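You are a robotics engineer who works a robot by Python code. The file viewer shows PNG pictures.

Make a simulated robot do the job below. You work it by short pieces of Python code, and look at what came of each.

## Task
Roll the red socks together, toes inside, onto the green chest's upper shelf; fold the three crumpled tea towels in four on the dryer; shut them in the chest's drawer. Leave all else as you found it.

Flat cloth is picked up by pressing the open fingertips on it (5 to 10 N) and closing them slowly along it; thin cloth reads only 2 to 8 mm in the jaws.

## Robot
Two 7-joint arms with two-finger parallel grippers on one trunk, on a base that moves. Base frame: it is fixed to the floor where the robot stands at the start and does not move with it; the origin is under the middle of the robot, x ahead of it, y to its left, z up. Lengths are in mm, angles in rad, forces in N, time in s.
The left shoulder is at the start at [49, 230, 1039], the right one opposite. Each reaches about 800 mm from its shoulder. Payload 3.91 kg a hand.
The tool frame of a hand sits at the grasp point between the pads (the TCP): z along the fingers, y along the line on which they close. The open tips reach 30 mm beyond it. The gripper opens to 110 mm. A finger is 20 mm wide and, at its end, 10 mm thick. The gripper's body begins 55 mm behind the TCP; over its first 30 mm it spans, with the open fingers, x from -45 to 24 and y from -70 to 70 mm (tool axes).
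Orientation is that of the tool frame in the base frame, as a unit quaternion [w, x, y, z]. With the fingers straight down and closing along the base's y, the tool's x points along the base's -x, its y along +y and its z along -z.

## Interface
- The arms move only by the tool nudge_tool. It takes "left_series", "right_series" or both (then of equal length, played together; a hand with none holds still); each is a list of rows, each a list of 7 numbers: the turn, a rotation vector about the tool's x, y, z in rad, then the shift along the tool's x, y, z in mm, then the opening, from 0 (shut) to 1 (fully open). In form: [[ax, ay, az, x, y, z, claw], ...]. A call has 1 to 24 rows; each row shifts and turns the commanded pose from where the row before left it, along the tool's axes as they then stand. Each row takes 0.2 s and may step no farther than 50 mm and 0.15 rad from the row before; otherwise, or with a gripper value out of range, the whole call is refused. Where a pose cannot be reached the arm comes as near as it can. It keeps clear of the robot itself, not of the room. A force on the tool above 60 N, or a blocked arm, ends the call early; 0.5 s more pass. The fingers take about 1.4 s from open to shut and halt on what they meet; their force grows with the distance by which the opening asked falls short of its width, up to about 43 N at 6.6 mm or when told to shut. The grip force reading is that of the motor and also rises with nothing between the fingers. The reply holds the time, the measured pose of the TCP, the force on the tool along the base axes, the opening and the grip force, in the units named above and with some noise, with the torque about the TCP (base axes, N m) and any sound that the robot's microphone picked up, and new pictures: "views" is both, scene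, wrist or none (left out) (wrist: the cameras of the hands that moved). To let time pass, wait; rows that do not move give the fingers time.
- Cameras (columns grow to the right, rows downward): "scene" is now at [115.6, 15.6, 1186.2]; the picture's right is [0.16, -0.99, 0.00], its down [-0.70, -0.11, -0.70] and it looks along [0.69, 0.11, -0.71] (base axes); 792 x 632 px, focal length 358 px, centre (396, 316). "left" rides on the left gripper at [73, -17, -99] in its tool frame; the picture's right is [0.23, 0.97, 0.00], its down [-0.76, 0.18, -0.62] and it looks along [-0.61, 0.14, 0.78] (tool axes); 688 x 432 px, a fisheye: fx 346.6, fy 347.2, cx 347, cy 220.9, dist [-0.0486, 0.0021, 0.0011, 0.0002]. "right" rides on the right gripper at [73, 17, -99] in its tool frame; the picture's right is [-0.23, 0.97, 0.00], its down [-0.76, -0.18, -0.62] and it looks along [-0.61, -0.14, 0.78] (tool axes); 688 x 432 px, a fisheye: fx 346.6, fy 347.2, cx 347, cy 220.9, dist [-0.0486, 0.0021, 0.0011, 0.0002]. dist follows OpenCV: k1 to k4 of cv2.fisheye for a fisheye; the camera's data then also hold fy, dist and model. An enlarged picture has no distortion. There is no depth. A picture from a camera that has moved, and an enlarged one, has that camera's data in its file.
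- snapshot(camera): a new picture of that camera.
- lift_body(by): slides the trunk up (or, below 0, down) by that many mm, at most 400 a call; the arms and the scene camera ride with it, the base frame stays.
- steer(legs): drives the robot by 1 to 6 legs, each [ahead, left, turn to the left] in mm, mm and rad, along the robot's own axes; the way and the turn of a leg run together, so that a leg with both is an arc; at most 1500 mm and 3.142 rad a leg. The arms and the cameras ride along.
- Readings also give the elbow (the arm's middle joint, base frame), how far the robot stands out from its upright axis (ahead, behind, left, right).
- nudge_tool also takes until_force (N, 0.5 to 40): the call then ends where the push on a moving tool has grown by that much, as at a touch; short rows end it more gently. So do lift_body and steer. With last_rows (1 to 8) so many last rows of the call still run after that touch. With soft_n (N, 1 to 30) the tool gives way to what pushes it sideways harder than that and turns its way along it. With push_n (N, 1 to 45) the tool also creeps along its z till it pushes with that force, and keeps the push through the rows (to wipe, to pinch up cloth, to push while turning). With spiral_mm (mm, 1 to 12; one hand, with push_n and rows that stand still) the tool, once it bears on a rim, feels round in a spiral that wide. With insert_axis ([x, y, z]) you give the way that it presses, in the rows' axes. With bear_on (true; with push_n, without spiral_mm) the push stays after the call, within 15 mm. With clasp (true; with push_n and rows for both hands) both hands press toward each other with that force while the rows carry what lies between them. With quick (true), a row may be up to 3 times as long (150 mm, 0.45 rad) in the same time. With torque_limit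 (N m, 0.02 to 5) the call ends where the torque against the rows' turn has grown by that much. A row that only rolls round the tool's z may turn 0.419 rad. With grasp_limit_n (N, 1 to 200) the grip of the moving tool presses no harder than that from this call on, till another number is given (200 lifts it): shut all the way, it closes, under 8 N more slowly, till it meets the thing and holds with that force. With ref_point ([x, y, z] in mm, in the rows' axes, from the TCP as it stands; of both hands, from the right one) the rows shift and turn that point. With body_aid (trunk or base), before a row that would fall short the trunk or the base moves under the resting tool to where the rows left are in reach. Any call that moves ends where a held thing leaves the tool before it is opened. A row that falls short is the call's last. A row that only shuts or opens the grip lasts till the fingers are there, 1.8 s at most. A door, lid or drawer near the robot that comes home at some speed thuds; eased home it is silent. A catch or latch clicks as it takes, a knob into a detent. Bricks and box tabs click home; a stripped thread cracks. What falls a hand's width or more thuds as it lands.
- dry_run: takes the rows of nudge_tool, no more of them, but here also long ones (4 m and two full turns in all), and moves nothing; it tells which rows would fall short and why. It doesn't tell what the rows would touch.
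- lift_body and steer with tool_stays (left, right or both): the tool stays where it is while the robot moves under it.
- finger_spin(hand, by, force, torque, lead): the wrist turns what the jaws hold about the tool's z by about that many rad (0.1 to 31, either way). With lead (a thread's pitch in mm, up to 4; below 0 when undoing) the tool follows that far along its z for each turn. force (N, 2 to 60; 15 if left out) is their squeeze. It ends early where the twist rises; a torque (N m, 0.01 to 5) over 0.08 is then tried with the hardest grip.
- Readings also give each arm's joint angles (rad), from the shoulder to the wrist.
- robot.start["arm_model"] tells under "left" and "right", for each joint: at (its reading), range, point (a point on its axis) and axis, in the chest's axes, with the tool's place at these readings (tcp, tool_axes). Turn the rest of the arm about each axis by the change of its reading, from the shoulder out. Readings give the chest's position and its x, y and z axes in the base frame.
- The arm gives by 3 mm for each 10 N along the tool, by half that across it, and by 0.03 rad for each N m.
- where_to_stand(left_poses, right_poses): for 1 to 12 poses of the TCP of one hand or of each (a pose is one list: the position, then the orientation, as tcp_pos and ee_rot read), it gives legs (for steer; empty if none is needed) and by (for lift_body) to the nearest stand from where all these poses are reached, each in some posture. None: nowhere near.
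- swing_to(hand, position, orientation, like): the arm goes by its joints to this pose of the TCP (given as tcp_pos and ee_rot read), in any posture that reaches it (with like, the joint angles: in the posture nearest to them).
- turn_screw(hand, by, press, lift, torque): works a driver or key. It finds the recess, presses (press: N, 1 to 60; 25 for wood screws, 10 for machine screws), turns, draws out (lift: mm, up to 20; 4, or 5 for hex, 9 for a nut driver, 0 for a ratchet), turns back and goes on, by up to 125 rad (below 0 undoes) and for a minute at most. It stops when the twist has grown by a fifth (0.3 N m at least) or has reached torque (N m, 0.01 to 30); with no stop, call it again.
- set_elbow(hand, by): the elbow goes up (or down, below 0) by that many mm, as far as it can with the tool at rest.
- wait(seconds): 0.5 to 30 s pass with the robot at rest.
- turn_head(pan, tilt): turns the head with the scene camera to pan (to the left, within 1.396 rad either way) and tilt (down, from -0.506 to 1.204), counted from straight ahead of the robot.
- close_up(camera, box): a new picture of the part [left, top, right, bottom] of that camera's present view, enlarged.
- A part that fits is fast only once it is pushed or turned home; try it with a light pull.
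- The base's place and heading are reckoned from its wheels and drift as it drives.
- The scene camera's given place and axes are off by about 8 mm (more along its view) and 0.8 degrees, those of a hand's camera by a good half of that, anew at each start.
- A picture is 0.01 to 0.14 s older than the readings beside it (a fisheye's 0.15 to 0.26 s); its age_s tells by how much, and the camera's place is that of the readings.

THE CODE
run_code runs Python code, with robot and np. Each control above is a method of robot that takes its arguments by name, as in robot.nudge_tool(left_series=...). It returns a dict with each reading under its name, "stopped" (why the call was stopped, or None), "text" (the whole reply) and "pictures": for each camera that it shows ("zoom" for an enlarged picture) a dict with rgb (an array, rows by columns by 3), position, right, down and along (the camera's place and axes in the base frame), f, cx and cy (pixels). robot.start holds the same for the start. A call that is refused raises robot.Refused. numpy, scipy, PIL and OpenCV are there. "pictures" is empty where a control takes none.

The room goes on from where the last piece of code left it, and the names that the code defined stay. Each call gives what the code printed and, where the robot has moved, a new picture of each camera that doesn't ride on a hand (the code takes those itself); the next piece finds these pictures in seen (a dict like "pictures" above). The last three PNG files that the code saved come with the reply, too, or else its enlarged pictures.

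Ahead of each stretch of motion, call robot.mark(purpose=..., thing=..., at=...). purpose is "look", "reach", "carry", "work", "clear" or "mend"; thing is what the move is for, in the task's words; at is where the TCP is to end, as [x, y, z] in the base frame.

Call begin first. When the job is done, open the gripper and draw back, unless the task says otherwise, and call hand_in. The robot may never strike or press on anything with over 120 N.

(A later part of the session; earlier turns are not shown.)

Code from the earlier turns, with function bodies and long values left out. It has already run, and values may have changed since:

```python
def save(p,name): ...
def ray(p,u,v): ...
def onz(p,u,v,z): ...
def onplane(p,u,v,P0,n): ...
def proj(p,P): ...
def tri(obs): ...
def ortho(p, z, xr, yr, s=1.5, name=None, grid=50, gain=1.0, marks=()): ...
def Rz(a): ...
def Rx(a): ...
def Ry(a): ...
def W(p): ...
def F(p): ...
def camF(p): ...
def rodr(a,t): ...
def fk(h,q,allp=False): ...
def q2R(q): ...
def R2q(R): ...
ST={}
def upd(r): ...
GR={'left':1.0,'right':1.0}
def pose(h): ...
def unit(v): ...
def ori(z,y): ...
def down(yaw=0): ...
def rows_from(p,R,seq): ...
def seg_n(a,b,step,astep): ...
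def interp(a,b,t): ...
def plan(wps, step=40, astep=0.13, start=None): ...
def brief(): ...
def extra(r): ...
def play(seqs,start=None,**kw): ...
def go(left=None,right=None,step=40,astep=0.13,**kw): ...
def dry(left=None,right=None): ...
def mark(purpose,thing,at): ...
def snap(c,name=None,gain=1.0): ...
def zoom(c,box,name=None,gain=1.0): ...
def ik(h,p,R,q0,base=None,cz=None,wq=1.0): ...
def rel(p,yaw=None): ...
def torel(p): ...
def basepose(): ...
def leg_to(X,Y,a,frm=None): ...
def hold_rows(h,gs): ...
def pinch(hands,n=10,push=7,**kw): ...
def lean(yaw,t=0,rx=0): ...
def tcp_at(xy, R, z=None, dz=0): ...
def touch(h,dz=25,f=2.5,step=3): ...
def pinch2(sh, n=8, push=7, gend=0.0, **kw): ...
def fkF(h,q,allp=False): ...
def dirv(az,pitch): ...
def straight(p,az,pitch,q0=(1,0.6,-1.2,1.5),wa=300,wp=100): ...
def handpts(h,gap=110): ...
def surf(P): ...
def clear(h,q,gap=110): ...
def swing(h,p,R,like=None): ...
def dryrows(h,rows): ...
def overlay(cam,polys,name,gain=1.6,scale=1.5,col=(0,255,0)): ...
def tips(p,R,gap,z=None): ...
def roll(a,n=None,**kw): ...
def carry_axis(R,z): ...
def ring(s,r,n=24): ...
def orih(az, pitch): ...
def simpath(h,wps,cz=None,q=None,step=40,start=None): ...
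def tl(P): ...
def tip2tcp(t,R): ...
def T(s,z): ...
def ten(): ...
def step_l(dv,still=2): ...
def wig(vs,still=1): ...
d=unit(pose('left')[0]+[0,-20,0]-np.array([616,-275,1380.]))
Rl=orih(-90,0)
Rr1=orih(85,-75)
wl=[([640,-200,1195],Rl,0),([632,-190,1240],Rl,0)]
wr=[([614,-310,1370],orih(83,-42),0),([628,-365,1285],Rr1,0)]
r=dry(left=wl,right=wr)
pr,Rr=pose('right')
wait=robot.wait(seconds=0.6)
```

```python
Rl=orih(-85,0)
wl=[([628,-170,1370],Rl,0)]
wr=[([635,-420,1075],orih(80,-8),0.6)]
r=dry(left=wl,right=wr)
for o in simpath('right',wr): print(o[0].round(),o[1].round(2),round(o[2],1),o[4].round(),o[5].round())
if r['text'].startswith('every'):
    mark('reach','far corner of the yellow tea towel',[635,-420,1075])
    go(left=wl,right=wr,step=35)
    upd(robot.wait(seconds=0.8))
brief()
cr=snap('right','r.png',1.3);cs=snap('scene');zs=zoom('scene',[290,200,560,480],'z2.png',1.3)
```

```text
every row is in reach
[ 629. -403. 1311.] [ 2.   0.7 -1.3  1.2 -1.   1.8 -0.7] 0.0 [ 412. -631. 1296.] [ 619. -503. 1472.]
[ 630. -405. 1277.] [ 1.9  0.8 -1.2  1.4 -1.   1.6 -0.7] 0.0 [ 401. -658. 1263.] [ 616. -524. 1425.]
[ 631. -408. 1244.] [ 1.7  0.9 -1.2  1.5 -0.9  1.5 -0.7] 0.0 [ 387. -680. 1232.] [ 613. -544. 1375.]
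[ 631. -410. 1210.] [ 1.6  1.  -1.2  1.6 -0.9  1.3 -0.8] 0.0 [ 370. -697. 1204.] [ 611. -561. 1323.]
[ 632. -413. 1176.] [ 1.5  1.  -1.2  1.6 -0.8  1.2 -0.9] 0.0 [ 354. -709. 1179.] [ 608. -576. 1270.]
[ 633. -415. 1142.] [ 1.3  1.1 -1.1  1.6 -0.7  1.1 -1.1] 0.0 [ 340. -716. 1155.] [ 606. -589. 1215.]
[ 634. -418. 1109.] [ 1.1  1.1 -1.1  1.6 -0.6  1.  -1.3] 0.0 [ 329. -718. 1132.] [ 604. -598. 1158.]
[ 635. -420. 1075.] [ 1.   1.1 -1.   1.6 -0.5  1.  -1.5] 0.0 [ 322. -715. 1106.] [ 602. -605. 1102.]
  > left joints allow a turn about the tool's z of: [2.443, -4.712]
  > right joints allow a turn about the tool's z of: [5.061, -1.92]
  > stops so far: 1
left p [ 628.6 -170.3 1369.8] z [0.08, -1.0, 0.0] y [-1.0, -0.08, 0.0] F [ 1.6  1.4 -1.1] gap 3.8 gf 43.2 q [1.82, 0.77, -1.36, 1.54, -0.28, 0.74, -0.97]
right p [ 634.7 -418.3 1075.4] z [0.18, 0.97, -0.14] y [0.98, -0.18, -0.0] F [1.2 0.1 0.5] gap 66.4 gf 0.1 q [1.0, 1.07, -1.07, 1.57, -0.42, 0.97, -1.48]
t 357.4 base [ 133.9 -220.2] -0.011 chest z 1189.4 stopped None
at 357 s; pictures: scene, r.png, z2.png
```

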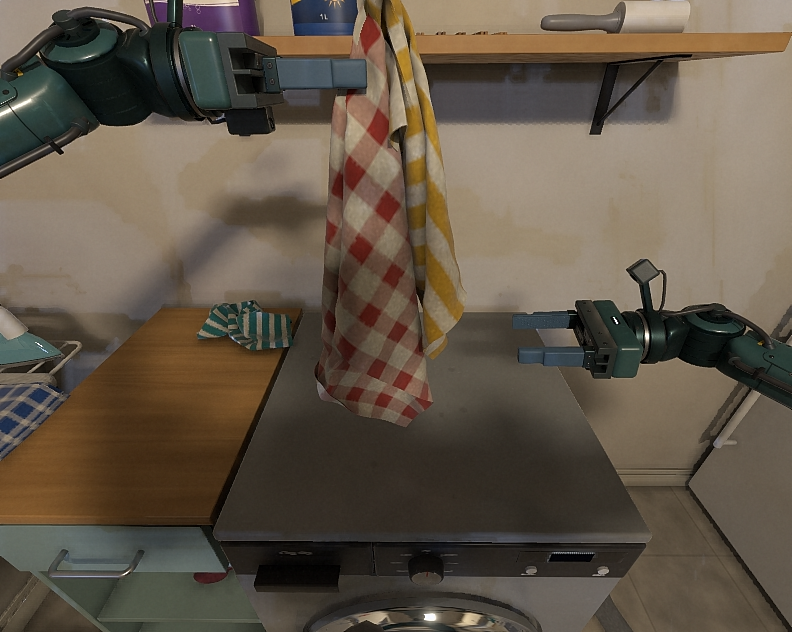

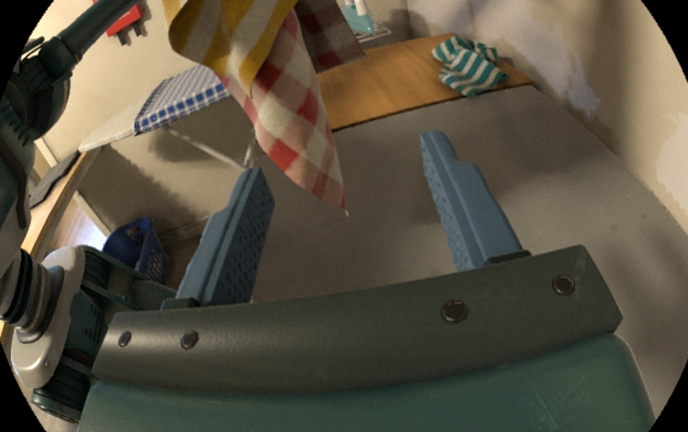

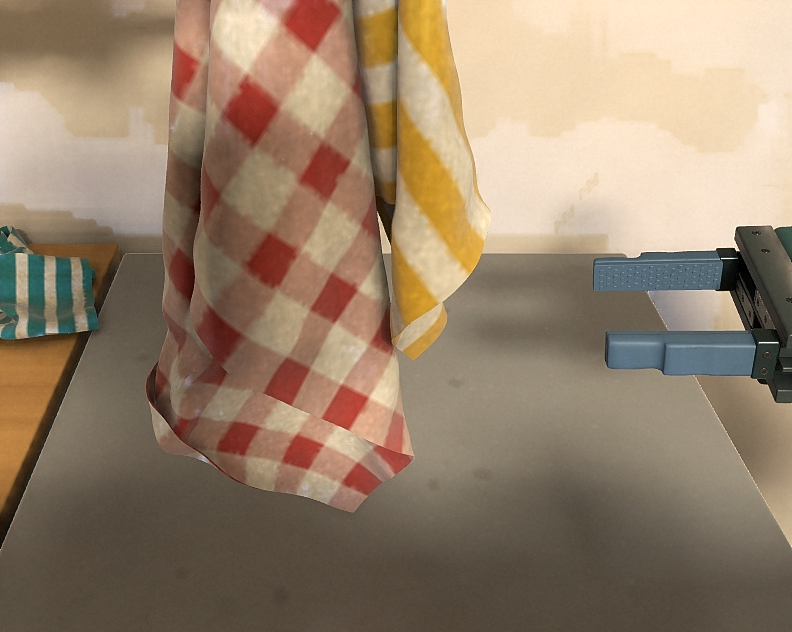

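```python
z1=zoom('right',[120,0,400,130],'z1.png',1.6)
z2=zoom('right',[60,0,460,20],'z3.png',1.6)
z3=zoom('scene',[330,0,520,380],'z2.png',1.3)
print(tri([(cr,245,92),(cs,431,360)]),tri([(cr,346,212),(cs,408,425)]))
```

```text
(array([ 589.5, -263.1, 1077.4]), [0.22957838913955886, 0.2295783891396933]) (array([ 632.2, -240.7,  909. ]), [0.7159551075317481, 0.7159551075316034])
at 357 s; pictures: z1.png, z3.png, z2.png
```

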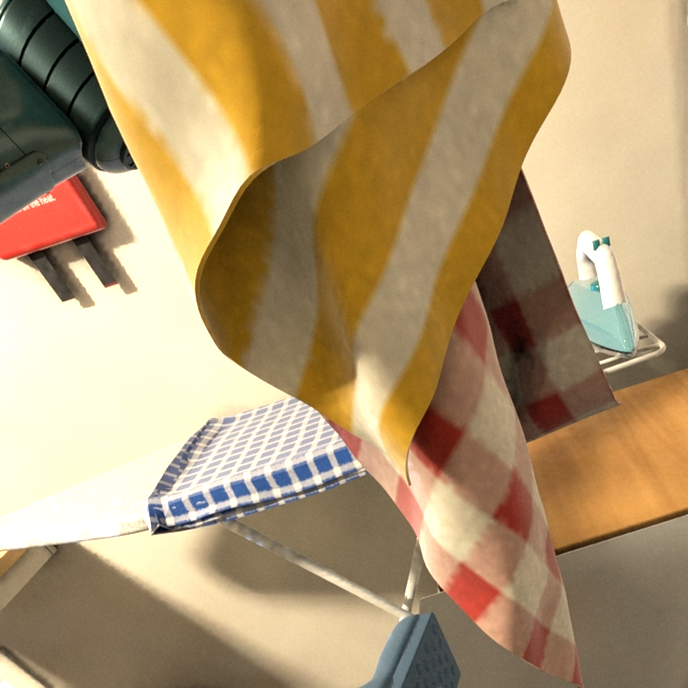

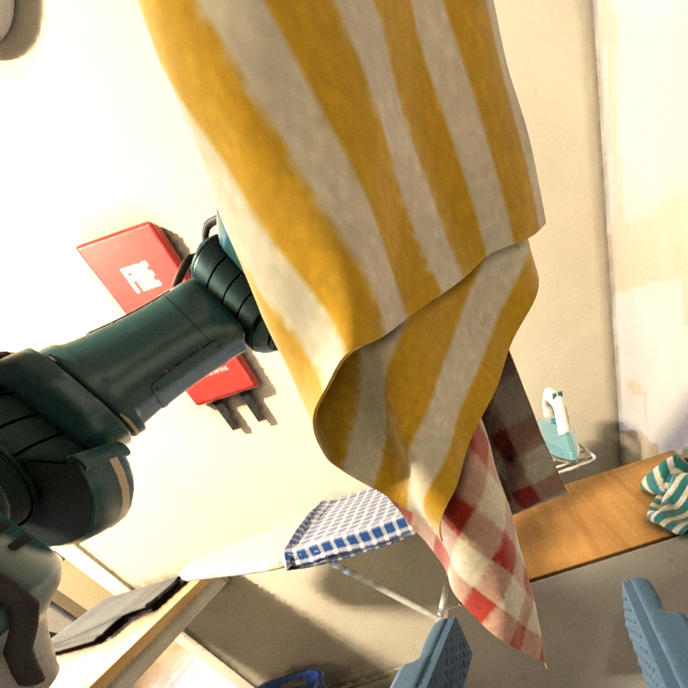

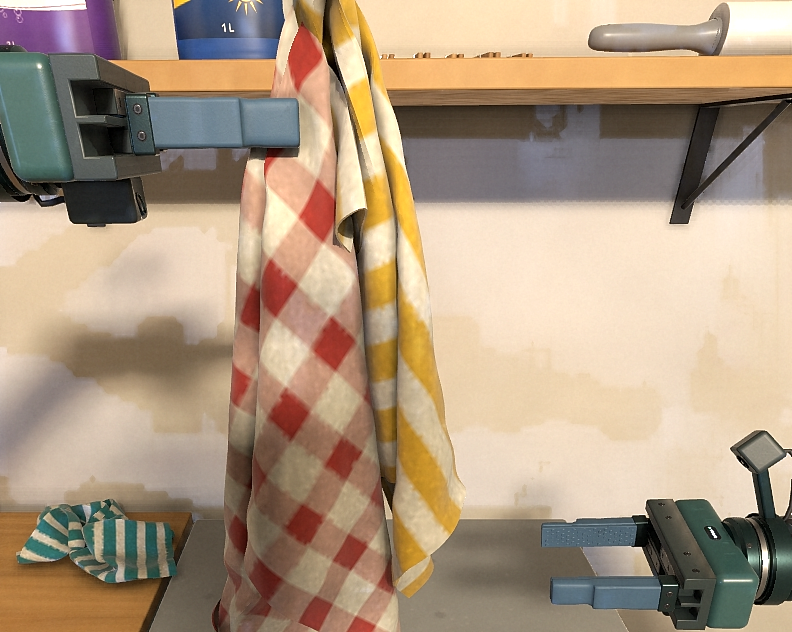

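```python
Rr=orih(80,-5)
wr=[([582,-335,1095],Rr,0.55)]
r=dry(right=wr)
if r['text'].startswith('every'):
    mark('reach','far corner of the yellow tea towel',[588,-285,1095])
    go(right=wr,step=30)
brief()
cr=snap('right','r.png',1.3);cs=snap('scene');zs=zoom('scene',[380,280,520,400],'z2.png',1.3);zr=zoom('right',[230,0,460,200],'z1.png',1.6)
```

```text
every row is in reach
  > right joints allow a turn about the tool's z of: [5.411, -2.094]
  > stops so far: 1
left p [ 628.5 -170.4 1369.8] z [0.08, -1.0, 0.0] y [-1.0, -0.08, 0.0] F [ 1.7  1.3 -1. ] gap 3.8 gf 43.2 q [1.82, 0.77, -1.36, 1.54, -0.28, 0.74, -0.97]
right p [ 581.3 -335.5 1095.3] z [0.17, 0.98, -0.09] y [0.98, -0.17, -0.0] F [1.2 0.  0. ] gap 60.6 gf 0.0 q [0.96, 1.08, -1.08, 1.91, -0.47, 0.66, -1.39]
t 358.6 base [ 133.9 -220.2] -0.011 chest z 1189.4 stopped None
at 359 s; pictures: scene, r.png, z2.png, z1.png
```

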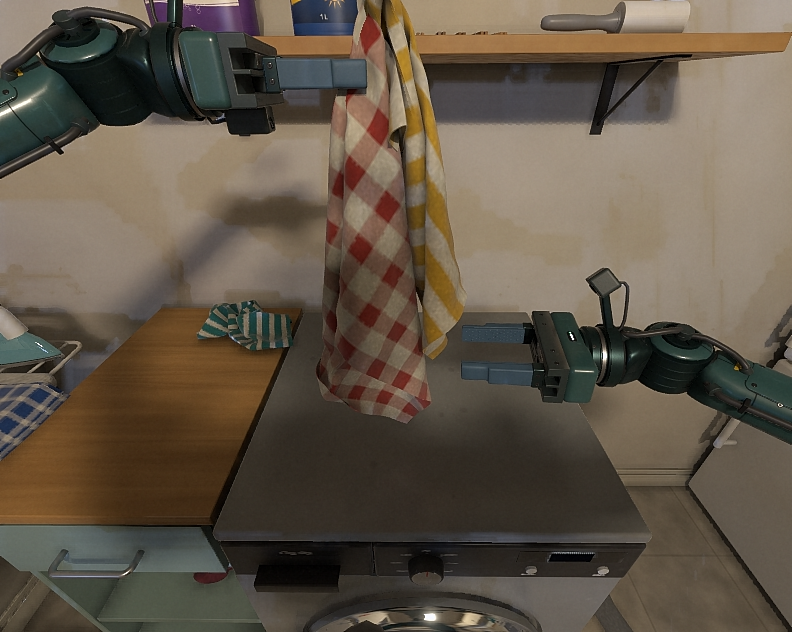

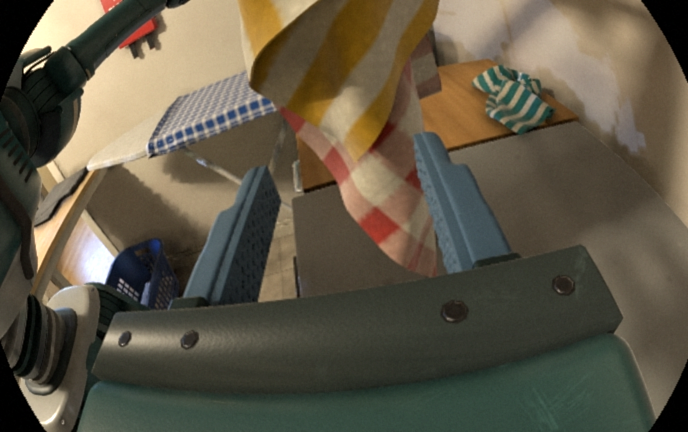

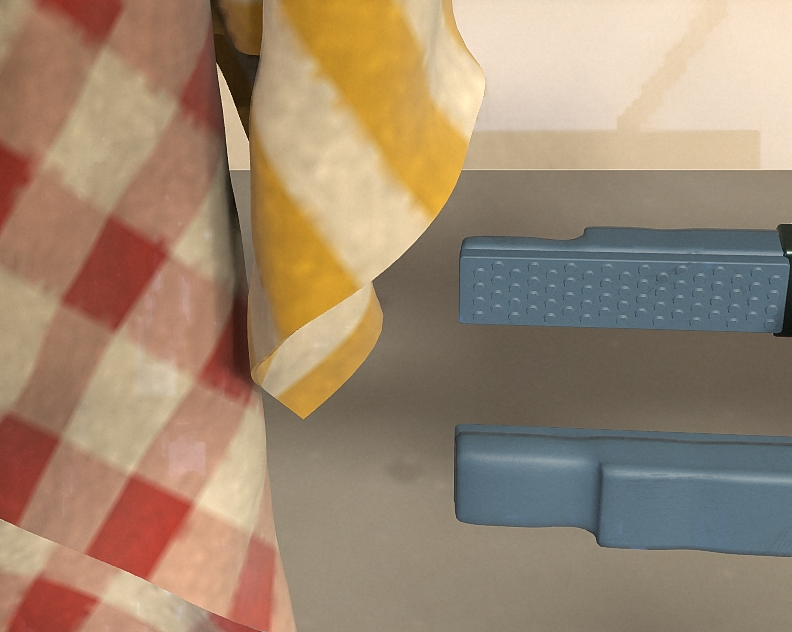

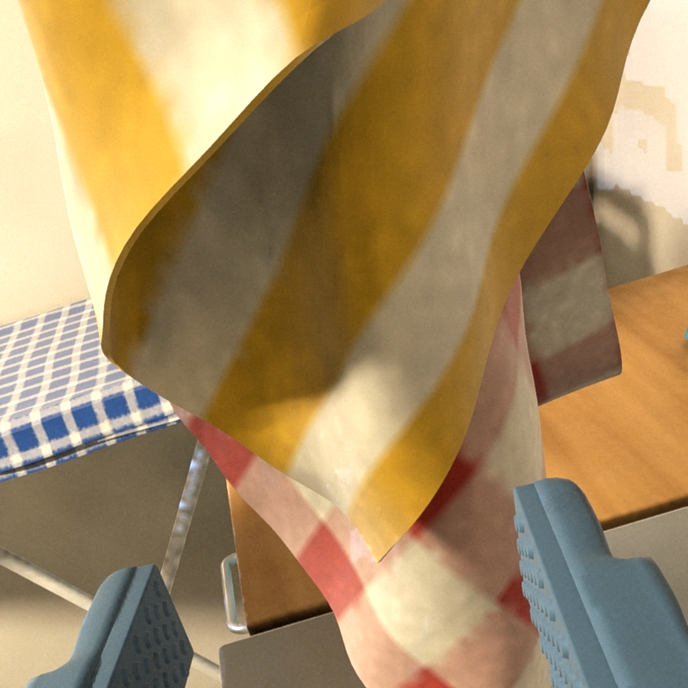

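```python
print(tri([(zr,380,560),(zs,304,418)]))
print(tri([(zr,478,380),(zs,382,320)]))
print(tri([(zr,288,472),(zs,252,378)]))
print(tri([(zr,208,418),(zs,290,335)]))
print(tri([(zr,103,350),(zs,362,285)]))
```

```text
(array([ 596.4, -266.7, 1070.3]), [1.6025218333527935, 1.6025218333526623])
(array([ 613.8, -281.9, 1101. ]), [10.982863523171698, 10.982863523171943])
(array([ 582.6, -252.9, 1092.3]), [2.587383317014383, 2.5873833170146985])
(array([ 570.6, -259.3, 1112.6]), [3.1970952383170084, 3.197095238317219])
(array([ 558.2, -271.2, 1134.5]), [3.1754438502531612, 3.175443850253097])
at 359 s; pictures: none, as the robot has not moved
```

```python
Rr=orih(108,-5)
wr=[([604,-310,1088],orih(100,-5),0.5),([602,-285,1088],Rr,0.45)]
r=dry(right=wr)
if r['text'].startswith('every'):
    mark('reach','far corner of the yellow tea towel',[602,-285,1088])
    go(right=wr,step=20)
    r=upd(robot.nudge_tool(right_series=hold_rows('right',[0.3,0.15,0,0,0,0])));GR['right']=0
    print(ST['right_finger_gap'])
    mark('mend','yellow tea towel',[612,-340,1105])
    go(right=[([612,-340,1105],orih(100,-5),0)],step=25)
brief()
cr=snap('right','r.png',1.3);zs=zoom('scene',[380,260,560,410],'z2.png',1.3)
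```

```text
every row is in reach
  > right joints allow a turn about the tool's z of: [5.236, -1.745]
  > stops so far: 1
2.0
  > right joints allow a turn about the tool's z of: [5.061, -1.92]
  > stops so far: 1
left p [ 628.6 -170.3 1369.7] z [0.08, -1.0, 0.0] y [-1.0, -0.08, 0.0] F [ 1.9  1.4 -1.2] gap 3.8 gf 42.3 q [1.82, 0.77, -1.36, 1.54, -0.28, 0.74, -0.97]
right p [ 612.6 -339.9 1104.6] z [-0.18, 0.98, -0.09] y [0.98, 0.18, 0.0] F [ 1.4 -0.   0.1] gap 2.0 gf 29.5 q [1.12, 0.83, -1.1, 1.47, -0.44, 1.22, -1.45]
t 364.1 base [ 133.9 -220.2] -0.011 chest z 1189.5 stopped None
at 365 s; pictures: scene, r.png, z2.png
```

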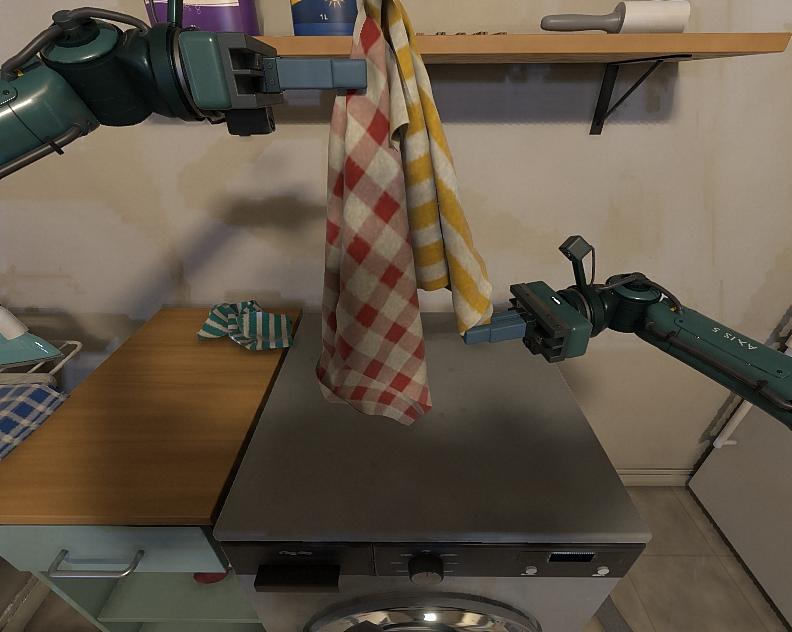

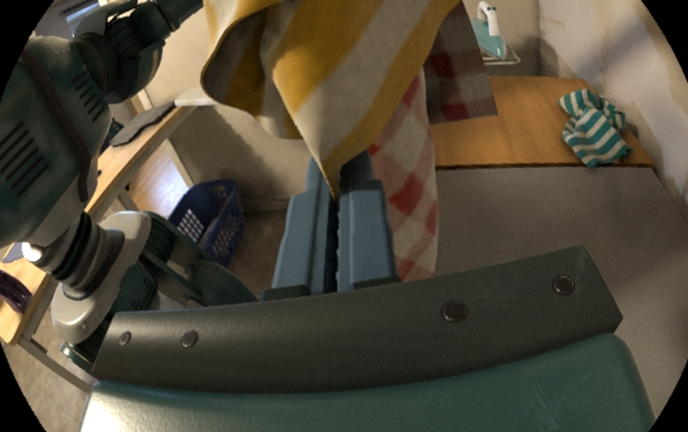

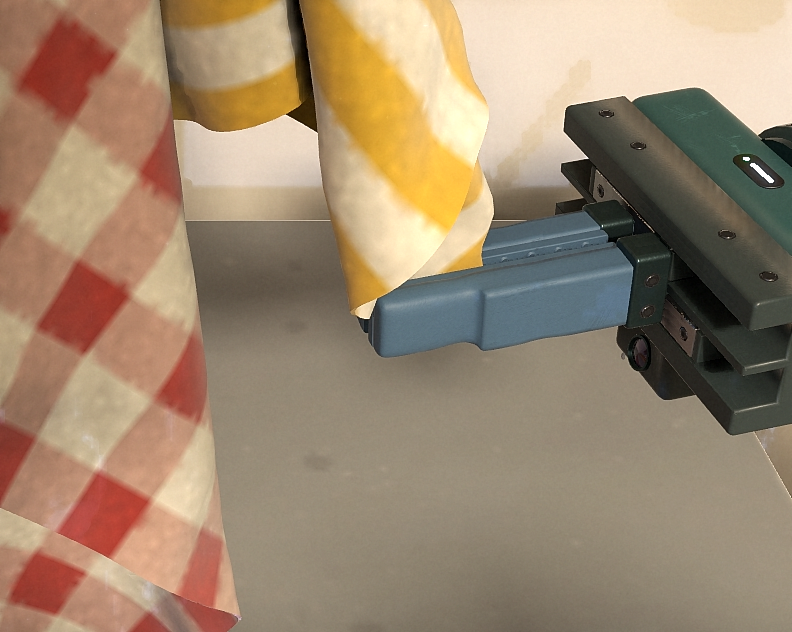

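```python
Rl=orih(-90,-55);Rr=orih(90,-55)
wl=[([622,-110,1290],orih(-88,-25),0),([618,-55,1190],Rl,0)]
wr=[([615,-390,1130],orih(95,-28),0),([618,-430,1190],Rr,0)]
r=dry(left=wl,right=wr)
if r['text'].startswith('every'):
    mark('mend','snag between the red and yellow tea towels',[618,-430,1190])
    go(left=wl,right=wr,step=35)
    upd(robot.wait(seconds=0.5))
    F0={h:np.array(F(ST[h+'_ft_force'])) for h in('left','right')}
brief()
cl=snap('left','l.png',1.3);zs=zoom('scene',[230,170,640,480],'z2.png',1.3);zl=zoom('left',[260,0,440,180],'z1.png',1.6)
```

```text
every row is in reach
  > left joints allow a turn about the tool's z of: [2.269, -4.189]
  > right joints allow a turn about the tool's z of: [4.363, -2.269]
  > stops so far: 1
left p [ 618.   -53.7 1191.6] z [-0.0, -0.57, -0.82] y [-1.0, 0.0, 0.0] F [ 0.9 -0.1 -0.3] gap 3.8 gf 42.4 q [2.05, 0.85, -1.76, 1.55, -0.8, 1.36, -0.87]
right p [ 618.4 -430.1 1189.9] z [0.0, 0.57, -0.82] y [1.0, -0.0, -0.0] F [1.3 0.3 0. ] gap 2.0 gf 29.0 q [1.73, 0.91, -1.31, 1.49, -1.0, 1.59, -0.86]
t 369.1 base [ 133.9 -220.2] -0.011 chest z 1190.7 stopped None
at 370 s; pictures: scene, l.png, z2.png, z1.png
```

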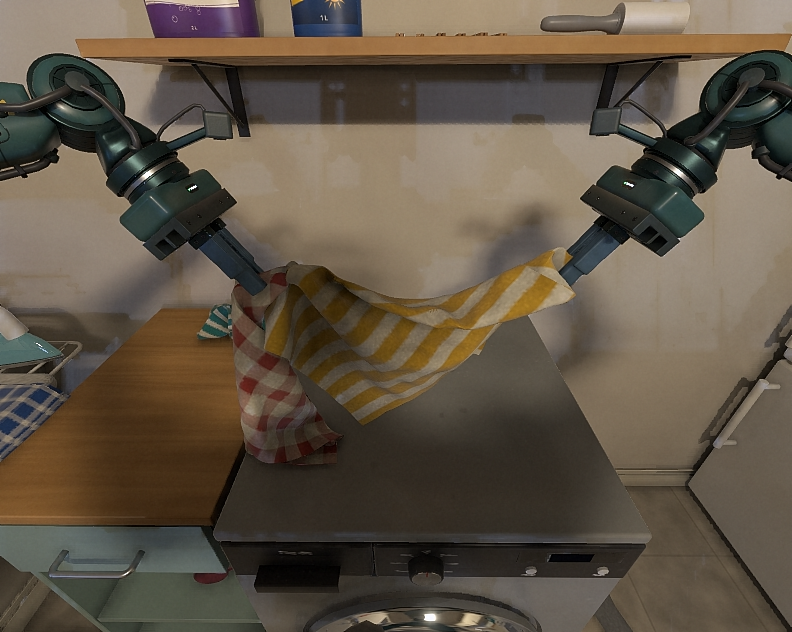

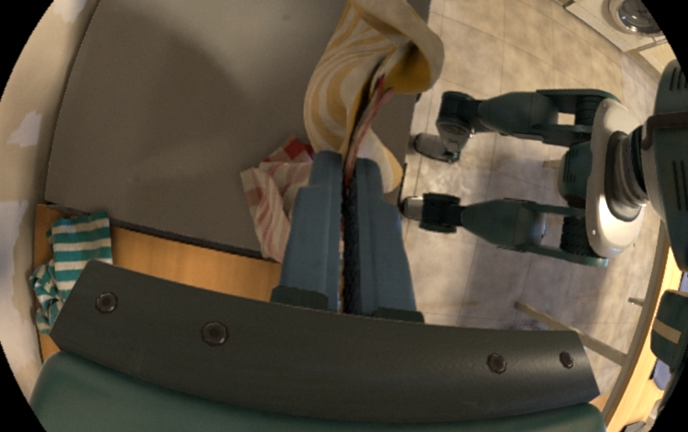

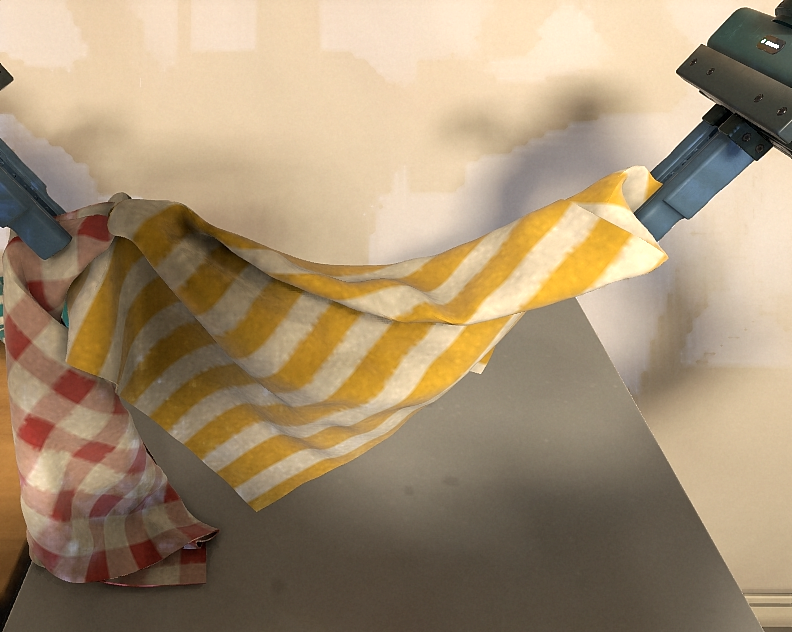

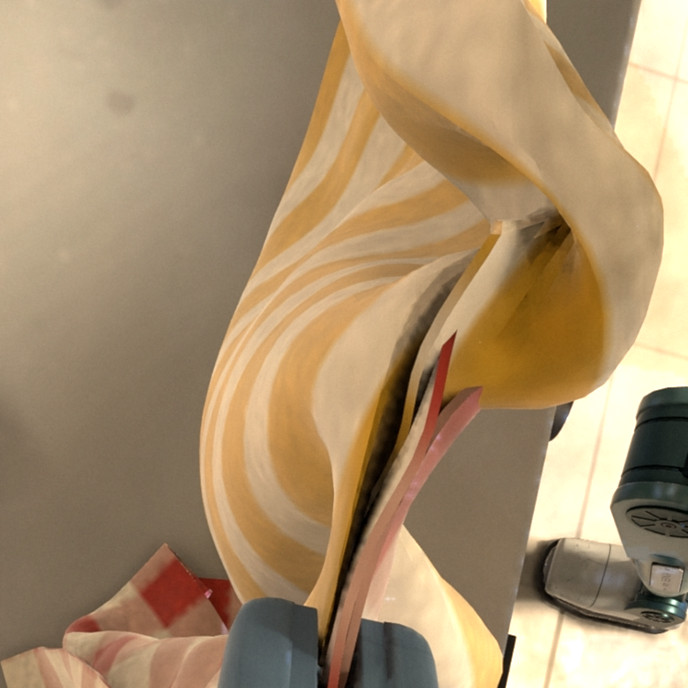

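```python
r=go(left=[([618,0,1190],Rl,0)],right=[([618,-480,1190],Rr,0)],step=6,until_force=4)
print(pose('left')[0],pose('right')[0],ten())
pl=pose('left')[0]
r=go(left=[(pl+[0,12,0],Rl,0),(pl+[0,24,0],Rl,0),(pl+[0,36,0],Rl,0),(None,None,0)],step=6,grasp_limit_n=5)
print(pose('left')[0],pose('right')[0],ten(),ST['left_finger_gap'],ST['left_grip_force'])
brief()
zs=zoom('scene',[180,200,380,360],'z2.png',1.3);zl=zoom('left',[250,0,450,200],'z1.png',1.6)
```

```text
> left joints allow a turn about the tool's z of: [2.094, -4.189]
  > right joints allow a turn about the tool's z of: [4.189, -2.094]
  > stops so far: 1
[ 618.    -0.8 1189.9] [ 618.3 -480.1 1189.8] [2.0099751242241775, 1.4696938456699067]
  > left joints allow a turn about the tool's z of: [2.094, -4.363]
  > stops so far: 1
[ 617.    33.9 1190.1] [ 618.2 -477.8 1189.3] [6.187891401761993, 6.146543744251724] 5.2 5.0
left p [ 617.    33.9 1190.1] z [-0.0, -0.58, -0.82] y [-1.0, 0.0, 0.0] F [ 1.1 -6.2 -0.1] gap 5.2 gf 5.0 q [2.05, 1.0, -1.77, 1.48, -0.79, 1.5, -1.04]
right p [ 618.2 -477.8 1189.3] z [-0.0, 0.57, -0.82] y [1.0, 0.0, -0.0] F [ 1.   6.5 -0.3] gap 2.0 gf 29.1 q [1.72, 0.97, -1.29, 1.43, -1.0, 1.66, -0.97]
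t 374.5 base [ 133.9 -220.2] -0.011 chest z 1190.7 stopped None
at 375 s; pictures: scene, z2.png, z1.png
```

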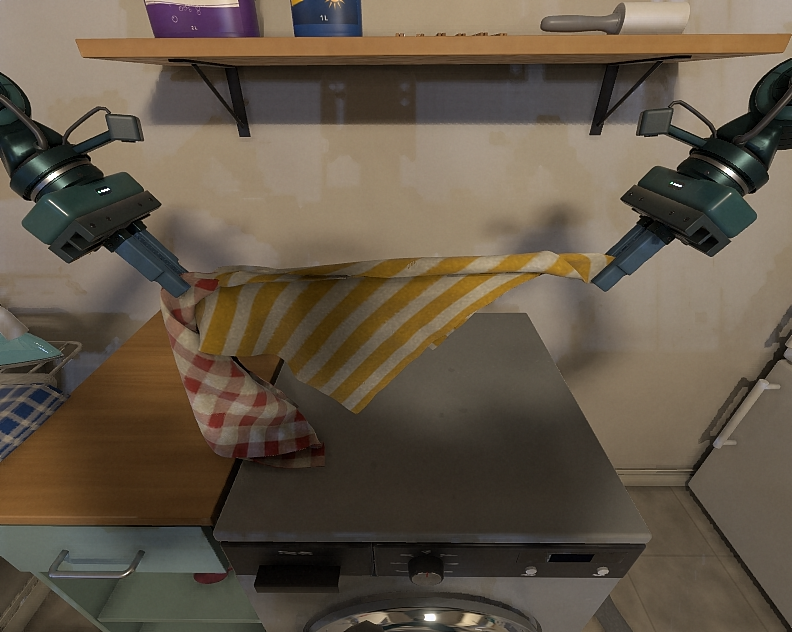

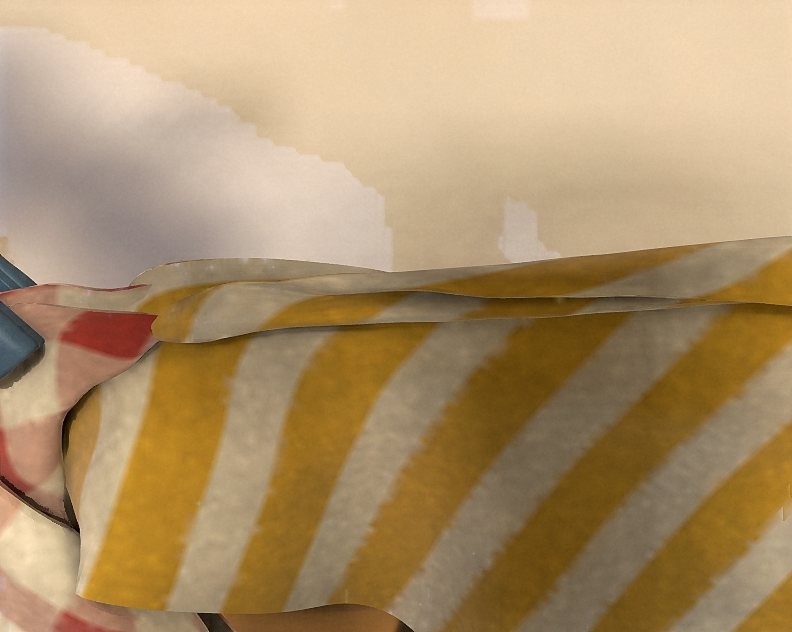

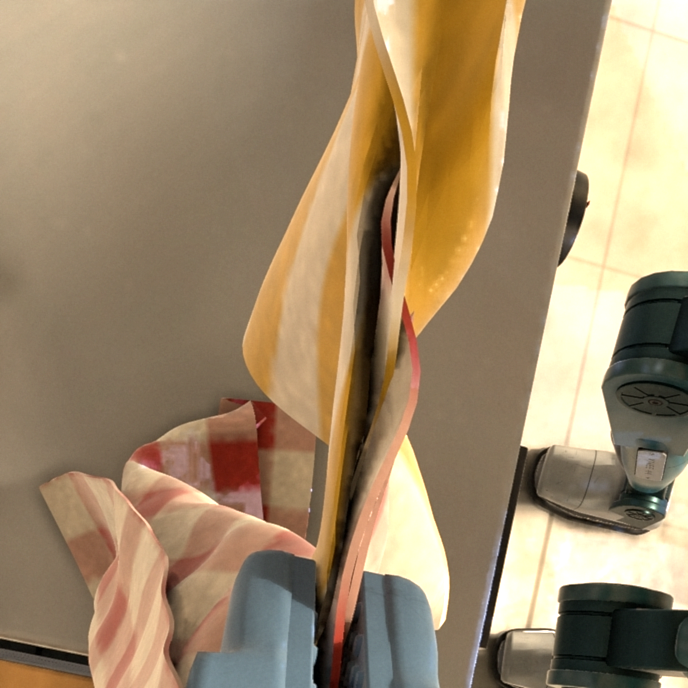

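```python
pl=pose('left')[0]
r=go(left=[(pl+[0,26,0],Rl,0),(None,None,0)],step=6)
print(pose('left')[0],pose('right')[0],ten(),ST['left_finger_gap'],ST['left_grip_force'])
zs=zoom('scene',[140,200,340,360],'z2.png',1.3);zl=zoom('left',[250,0,450,200],'z1.png',1.6)
```

```text
> left joints allow a turn about the tool's z of: [1.92, -4.363]
  > stops so far: 1
  > stopped in row 6 (left hand): the held thing left the tool; the commanded pose is now the measured one
STOPPED stopped in row 6 (left hand): the held thing left the tool; the commanded pose is now the measured one
[ 617.5   61.7 1190. ] [ 618.2 -480.2 1189.8] [0.5916079783099616, 0.45825756949558394] 0.0 25.5
at 377 s; pictures: scene, z2.png, z1.png
```

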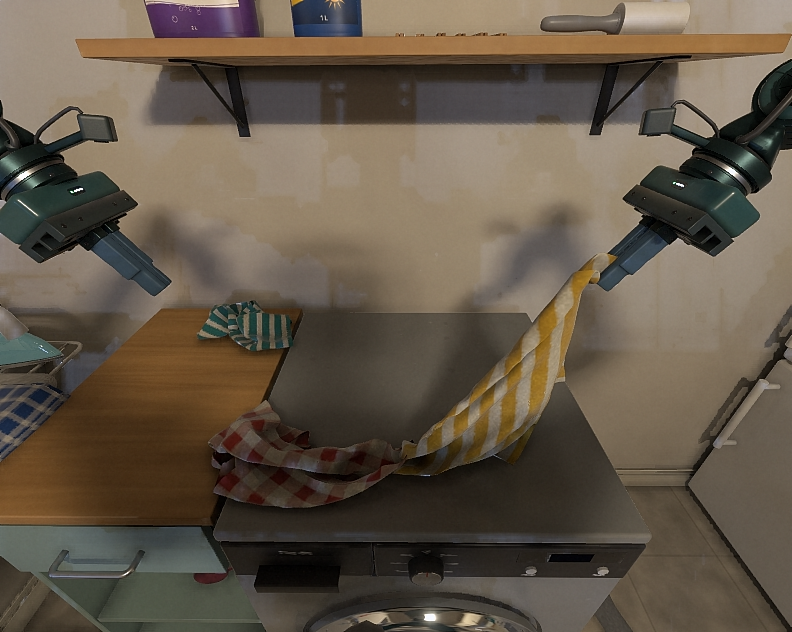

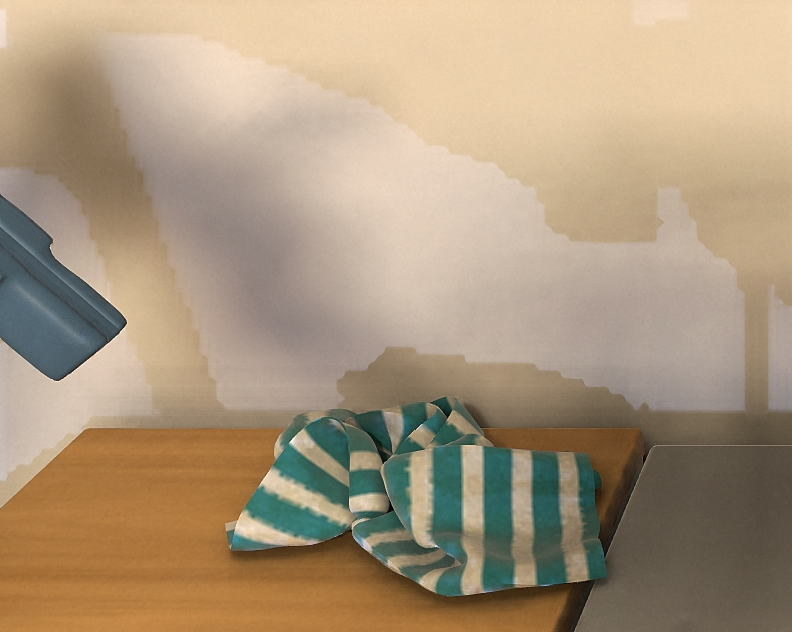

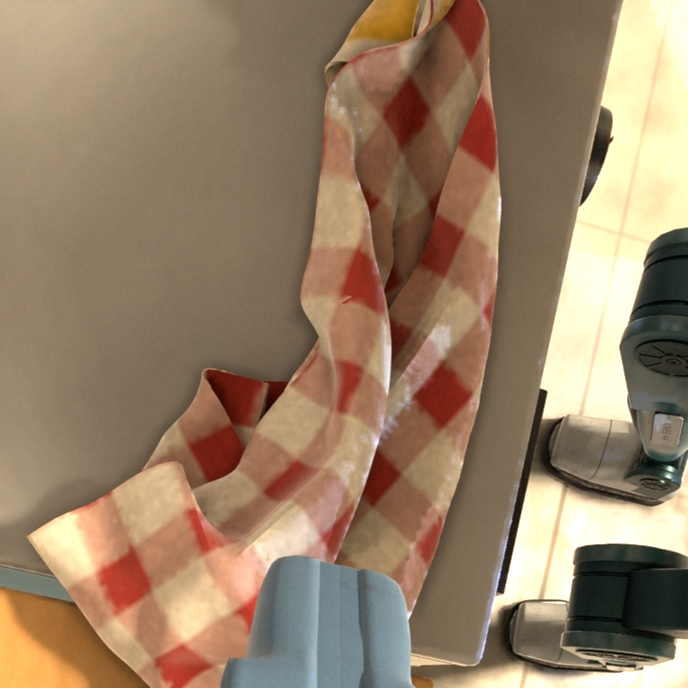

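```python
cs=snap('scene');zs=zoom('scene',[340,390,480,510],'z2.png',1.6);zs2=zoom('scene',[380,230,660,500],'z3.png',1.4)
cr=snap('right','r.png',1.3)
print(onz(cs,402,460,860))
```

```text
[ 606.6 -230.8  860. ]
at 378 s; pictures: z2.png, z3.png, r.png
```

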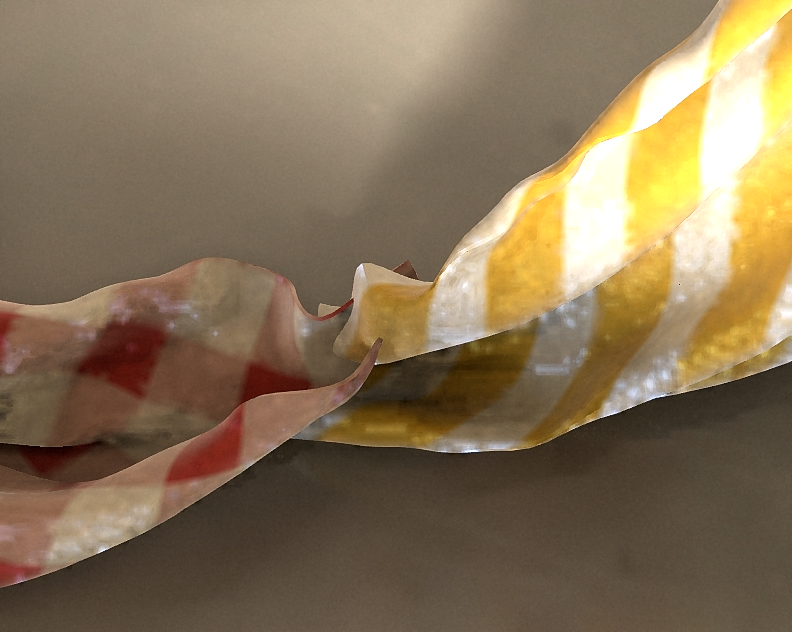

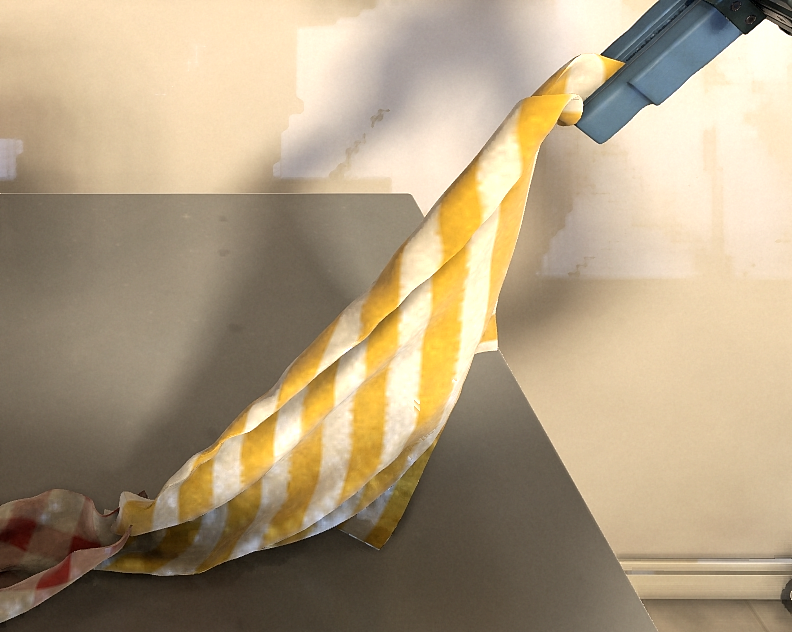

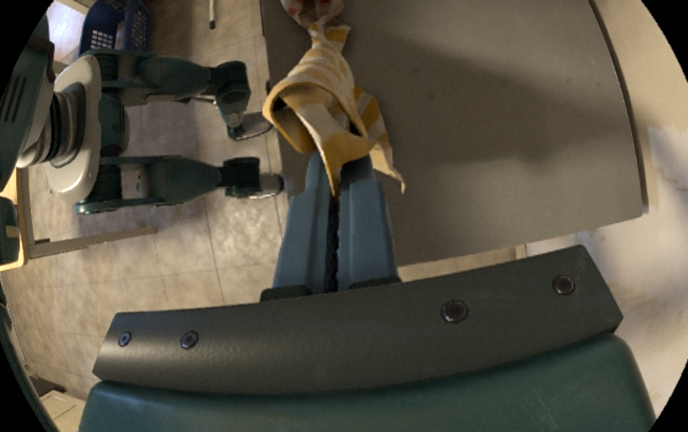

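```python
Rl=orih(-90,-75)
wl=[([604,-165,945],Rl,0.75)]
r=dry(left=wl)
if r['text'].startswith('every'):
    mark('mend','red tea towel beside the snag',[604,-165,885])
    go(left=wl,step=40,grasp_limit_n=200)
brief()
cl=snap('left','l.png',1.3)
uv=proj(cl,np.array([607,-231,865.]));print(uv)
zl=zoom('left',[uv[0]-70,max(0,uv[1]-70),uv[0]+70,max(0,uv[1]-70)+140],'z1.png',1.5)
```

```text
every row is in reach
  > left joints allow a turn about the tool's z of: [2.443, -3.84]
  > stops so far: 1
left p [ 604.3 -164.5  944.1] z [-0.0, -0.26, -0.97] y [-1.0, -0.0, 0.0] F [ 0.3 -0.2  0.1] gap 82.4 gf 0.0 q [1.75, 0.46, -2.02, 1.64, -1.29, 0.96, -0.5]
right p [ 618.3 -479.8 1189.8] z [-0.0, 0.57, -0.82] y [1.0, 0.0, -0.0] F [ 1.1  0.1 -0.1] gap 2.0 gf 28.9 q [1.72, 0.97, -1.29, 1.42, -1.0, 1.67, -0.97]
t 380.4 base [ 133.9 -220.2] -0.011 chest z 1190.9 stopped None
[359.1  45.9]
at 381 s; pictures: scene, l.png, z1.png
```

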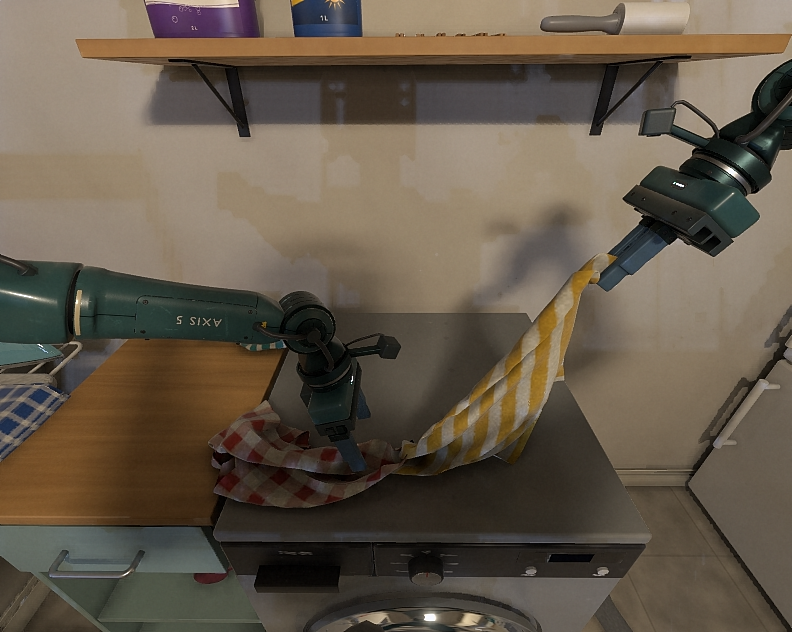

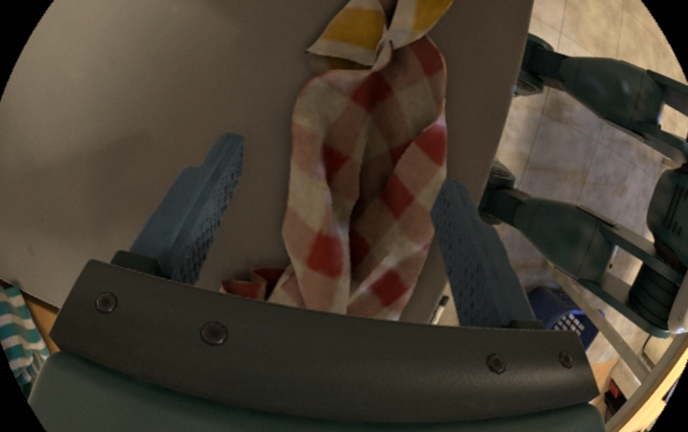

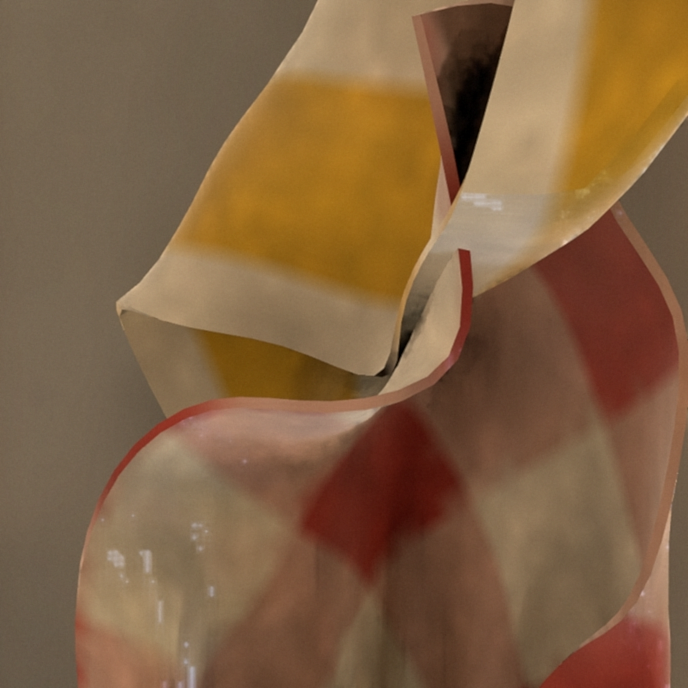

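```python
print([onz(cl,u,v,862).round() for u,v in [(294,110),(446,110),(285,220),(432,220)]])
Rl=orih(-90,-75)
p=tcp_at((601,-178),Rl,dz=4);print(p)
go(left=[(p+[0,0,25],Rl,0.85),(p,Rl,0.85)],step=15)
r=upd(robot.nudge_tool(left_series=hold_rows('left',[0.7,0.55,0.4,0.25,0.1,0,0,0]),grasp_limit_n=200));GR['left']=0
print(ST['left_finger_gap'],ST['left_grip_force'])
Rl=orih(-90,-60);Rr=orih(90,-60)
wl=[([605,-140,950],orih(-90,-70),0),([612,-10,1080],Rl,0)]
wr=[([618,-490,1160],Rr,0),([618,-490,1090],Rr,0)]
mark('mend','snag between the red and yellow tea towels',[612,-10,1080])
r=dry(left=wl,right=wr)
if r['text'].startswith('every'): go(left=wl,right=wr,step=35)
upd(robot.wait(seconds=0.5))
F0={h:np.array(F(ST[h+'_ft_force'])) for h in('left','right')}
brief()
zl=zoom('left',[250,0,450,200],'z1.png',1.6)
```

```text
[array([ 634., -188.,  862.]), array([ 548., -208.,  862.]), array([ 628., -120.,  862.]), array([ 536., -138.,  862.])]
[ 601.  -178.9  887.3]
  > left joints allow a turn about the tool's z of: [2.443, -3.84]
  > stops so far: 1
3.5 43.6
every row is in reach
  > left joints allow a turn about the tool's z of: [2.094, -4.189]
  > right joints allow a turn about the tool's z of: [4.189, -1.92]
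  > stops so far: 1
left p [ 612.4  -10.  1079.4] z [0.0, -0.5, -0.87] y [-1.0, -0.0, -0.0] F [ 0.8 -0.5 -0.4] gap 3.5 gf 42.8 q [1.9, 0.98, -1.85, 1.68, -0.97, 1.23, -0.97]
right p [ 617.9 -489.9 1089.6] z [0.0, 0.5, -0.87] y [1.0, 0.0, 0.0] F [1.1 0.4 0. ] gap 2.0 gf 29.0 q [1.56, 1.04, -1.35, 1.54, -1.13, 1.52, -1.05]
t 389.0 base [ 133.9 -220.2] -0.011 chest z 1190.9 stopped None
at 389 s; pictures: scene, z1.png
```

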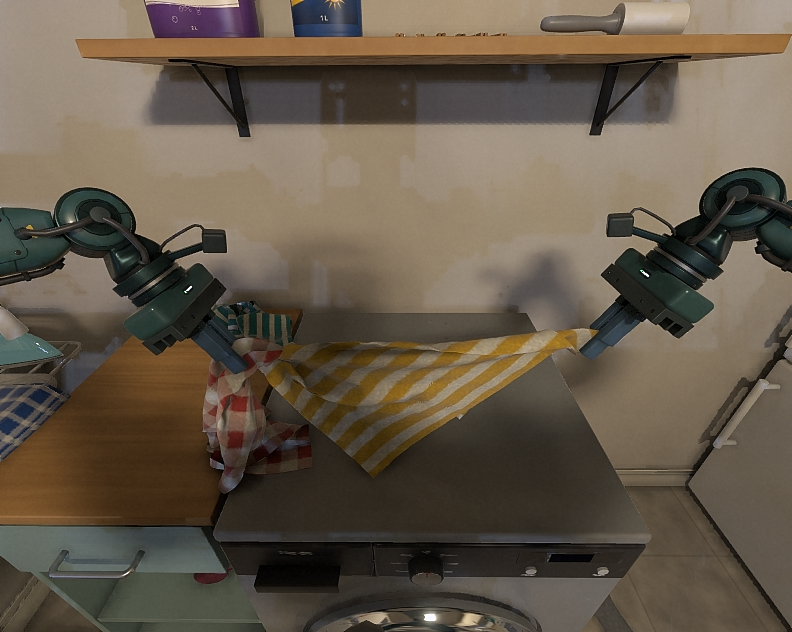

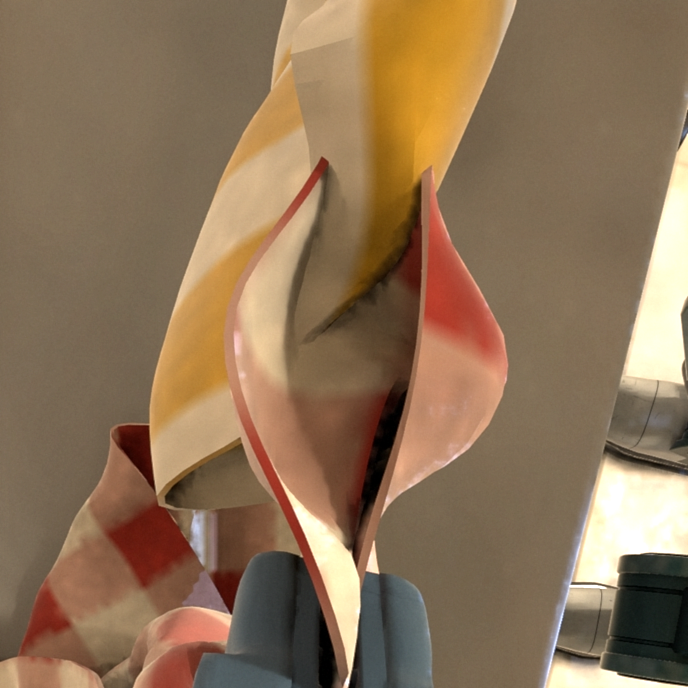

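```python
def step_b(dl,dr,still=1):
    a={}
    for h,dv in(('left',dl),('right',dr)):
        p,R=pose(h);v=R.T@np.asarray(dv,float)
        a[h+'_series']=[[0,0,0,*[float(x) for x in v],0]]+hold_rows(h,[0]*still)
    r=upd(robot.nudge_tool(**a))
    print(pose('left')[0],pose('right')[0],np.round(ten(),1),ST['left_finger_gap'],ST['right_finger_gap'],r['stopped']);return r
mx=0
for s in [18,14,12,12,10,10,8]:
    r=step_b([0,s,0],[0,-s,0]);t=ten()[0];mx=max(mx,t)
    if r['stopped'] or t>22 or (mx>5 and t<2): break
zl=zoom('left',[250,0,450,160],'z1.png',1.6)
zs=zoom('scene',[160,290,340,430],'z2.png',1.4)
```

```text
[ 612.7    7.4 1079.5] [ 618.1 -507.5 1089.3] [2.9 3.1] 3.5 2.0 None
[ 612.4   19.3 1079.8] [ 618.1 -519.1 1089.8] [7.5 7.6] 3.5 2.0 None
[ 612.4   28.8 1079.8] [ 617.7 -528.6 1089.3] [13.5 13.1] 3.5 2.0 None
[ 611.9   39.1 1079.8] [ 617.2 -538.7 1090.1] [17.5 17.7] 3.5 2.0 None
[ 612.2   45.8 1079.9] [ 617.2 -545.  1089.9] [24.9 25.2] 3.5 2.0 None
at 394 s; pictures: scene, z1.png, z2.png
```

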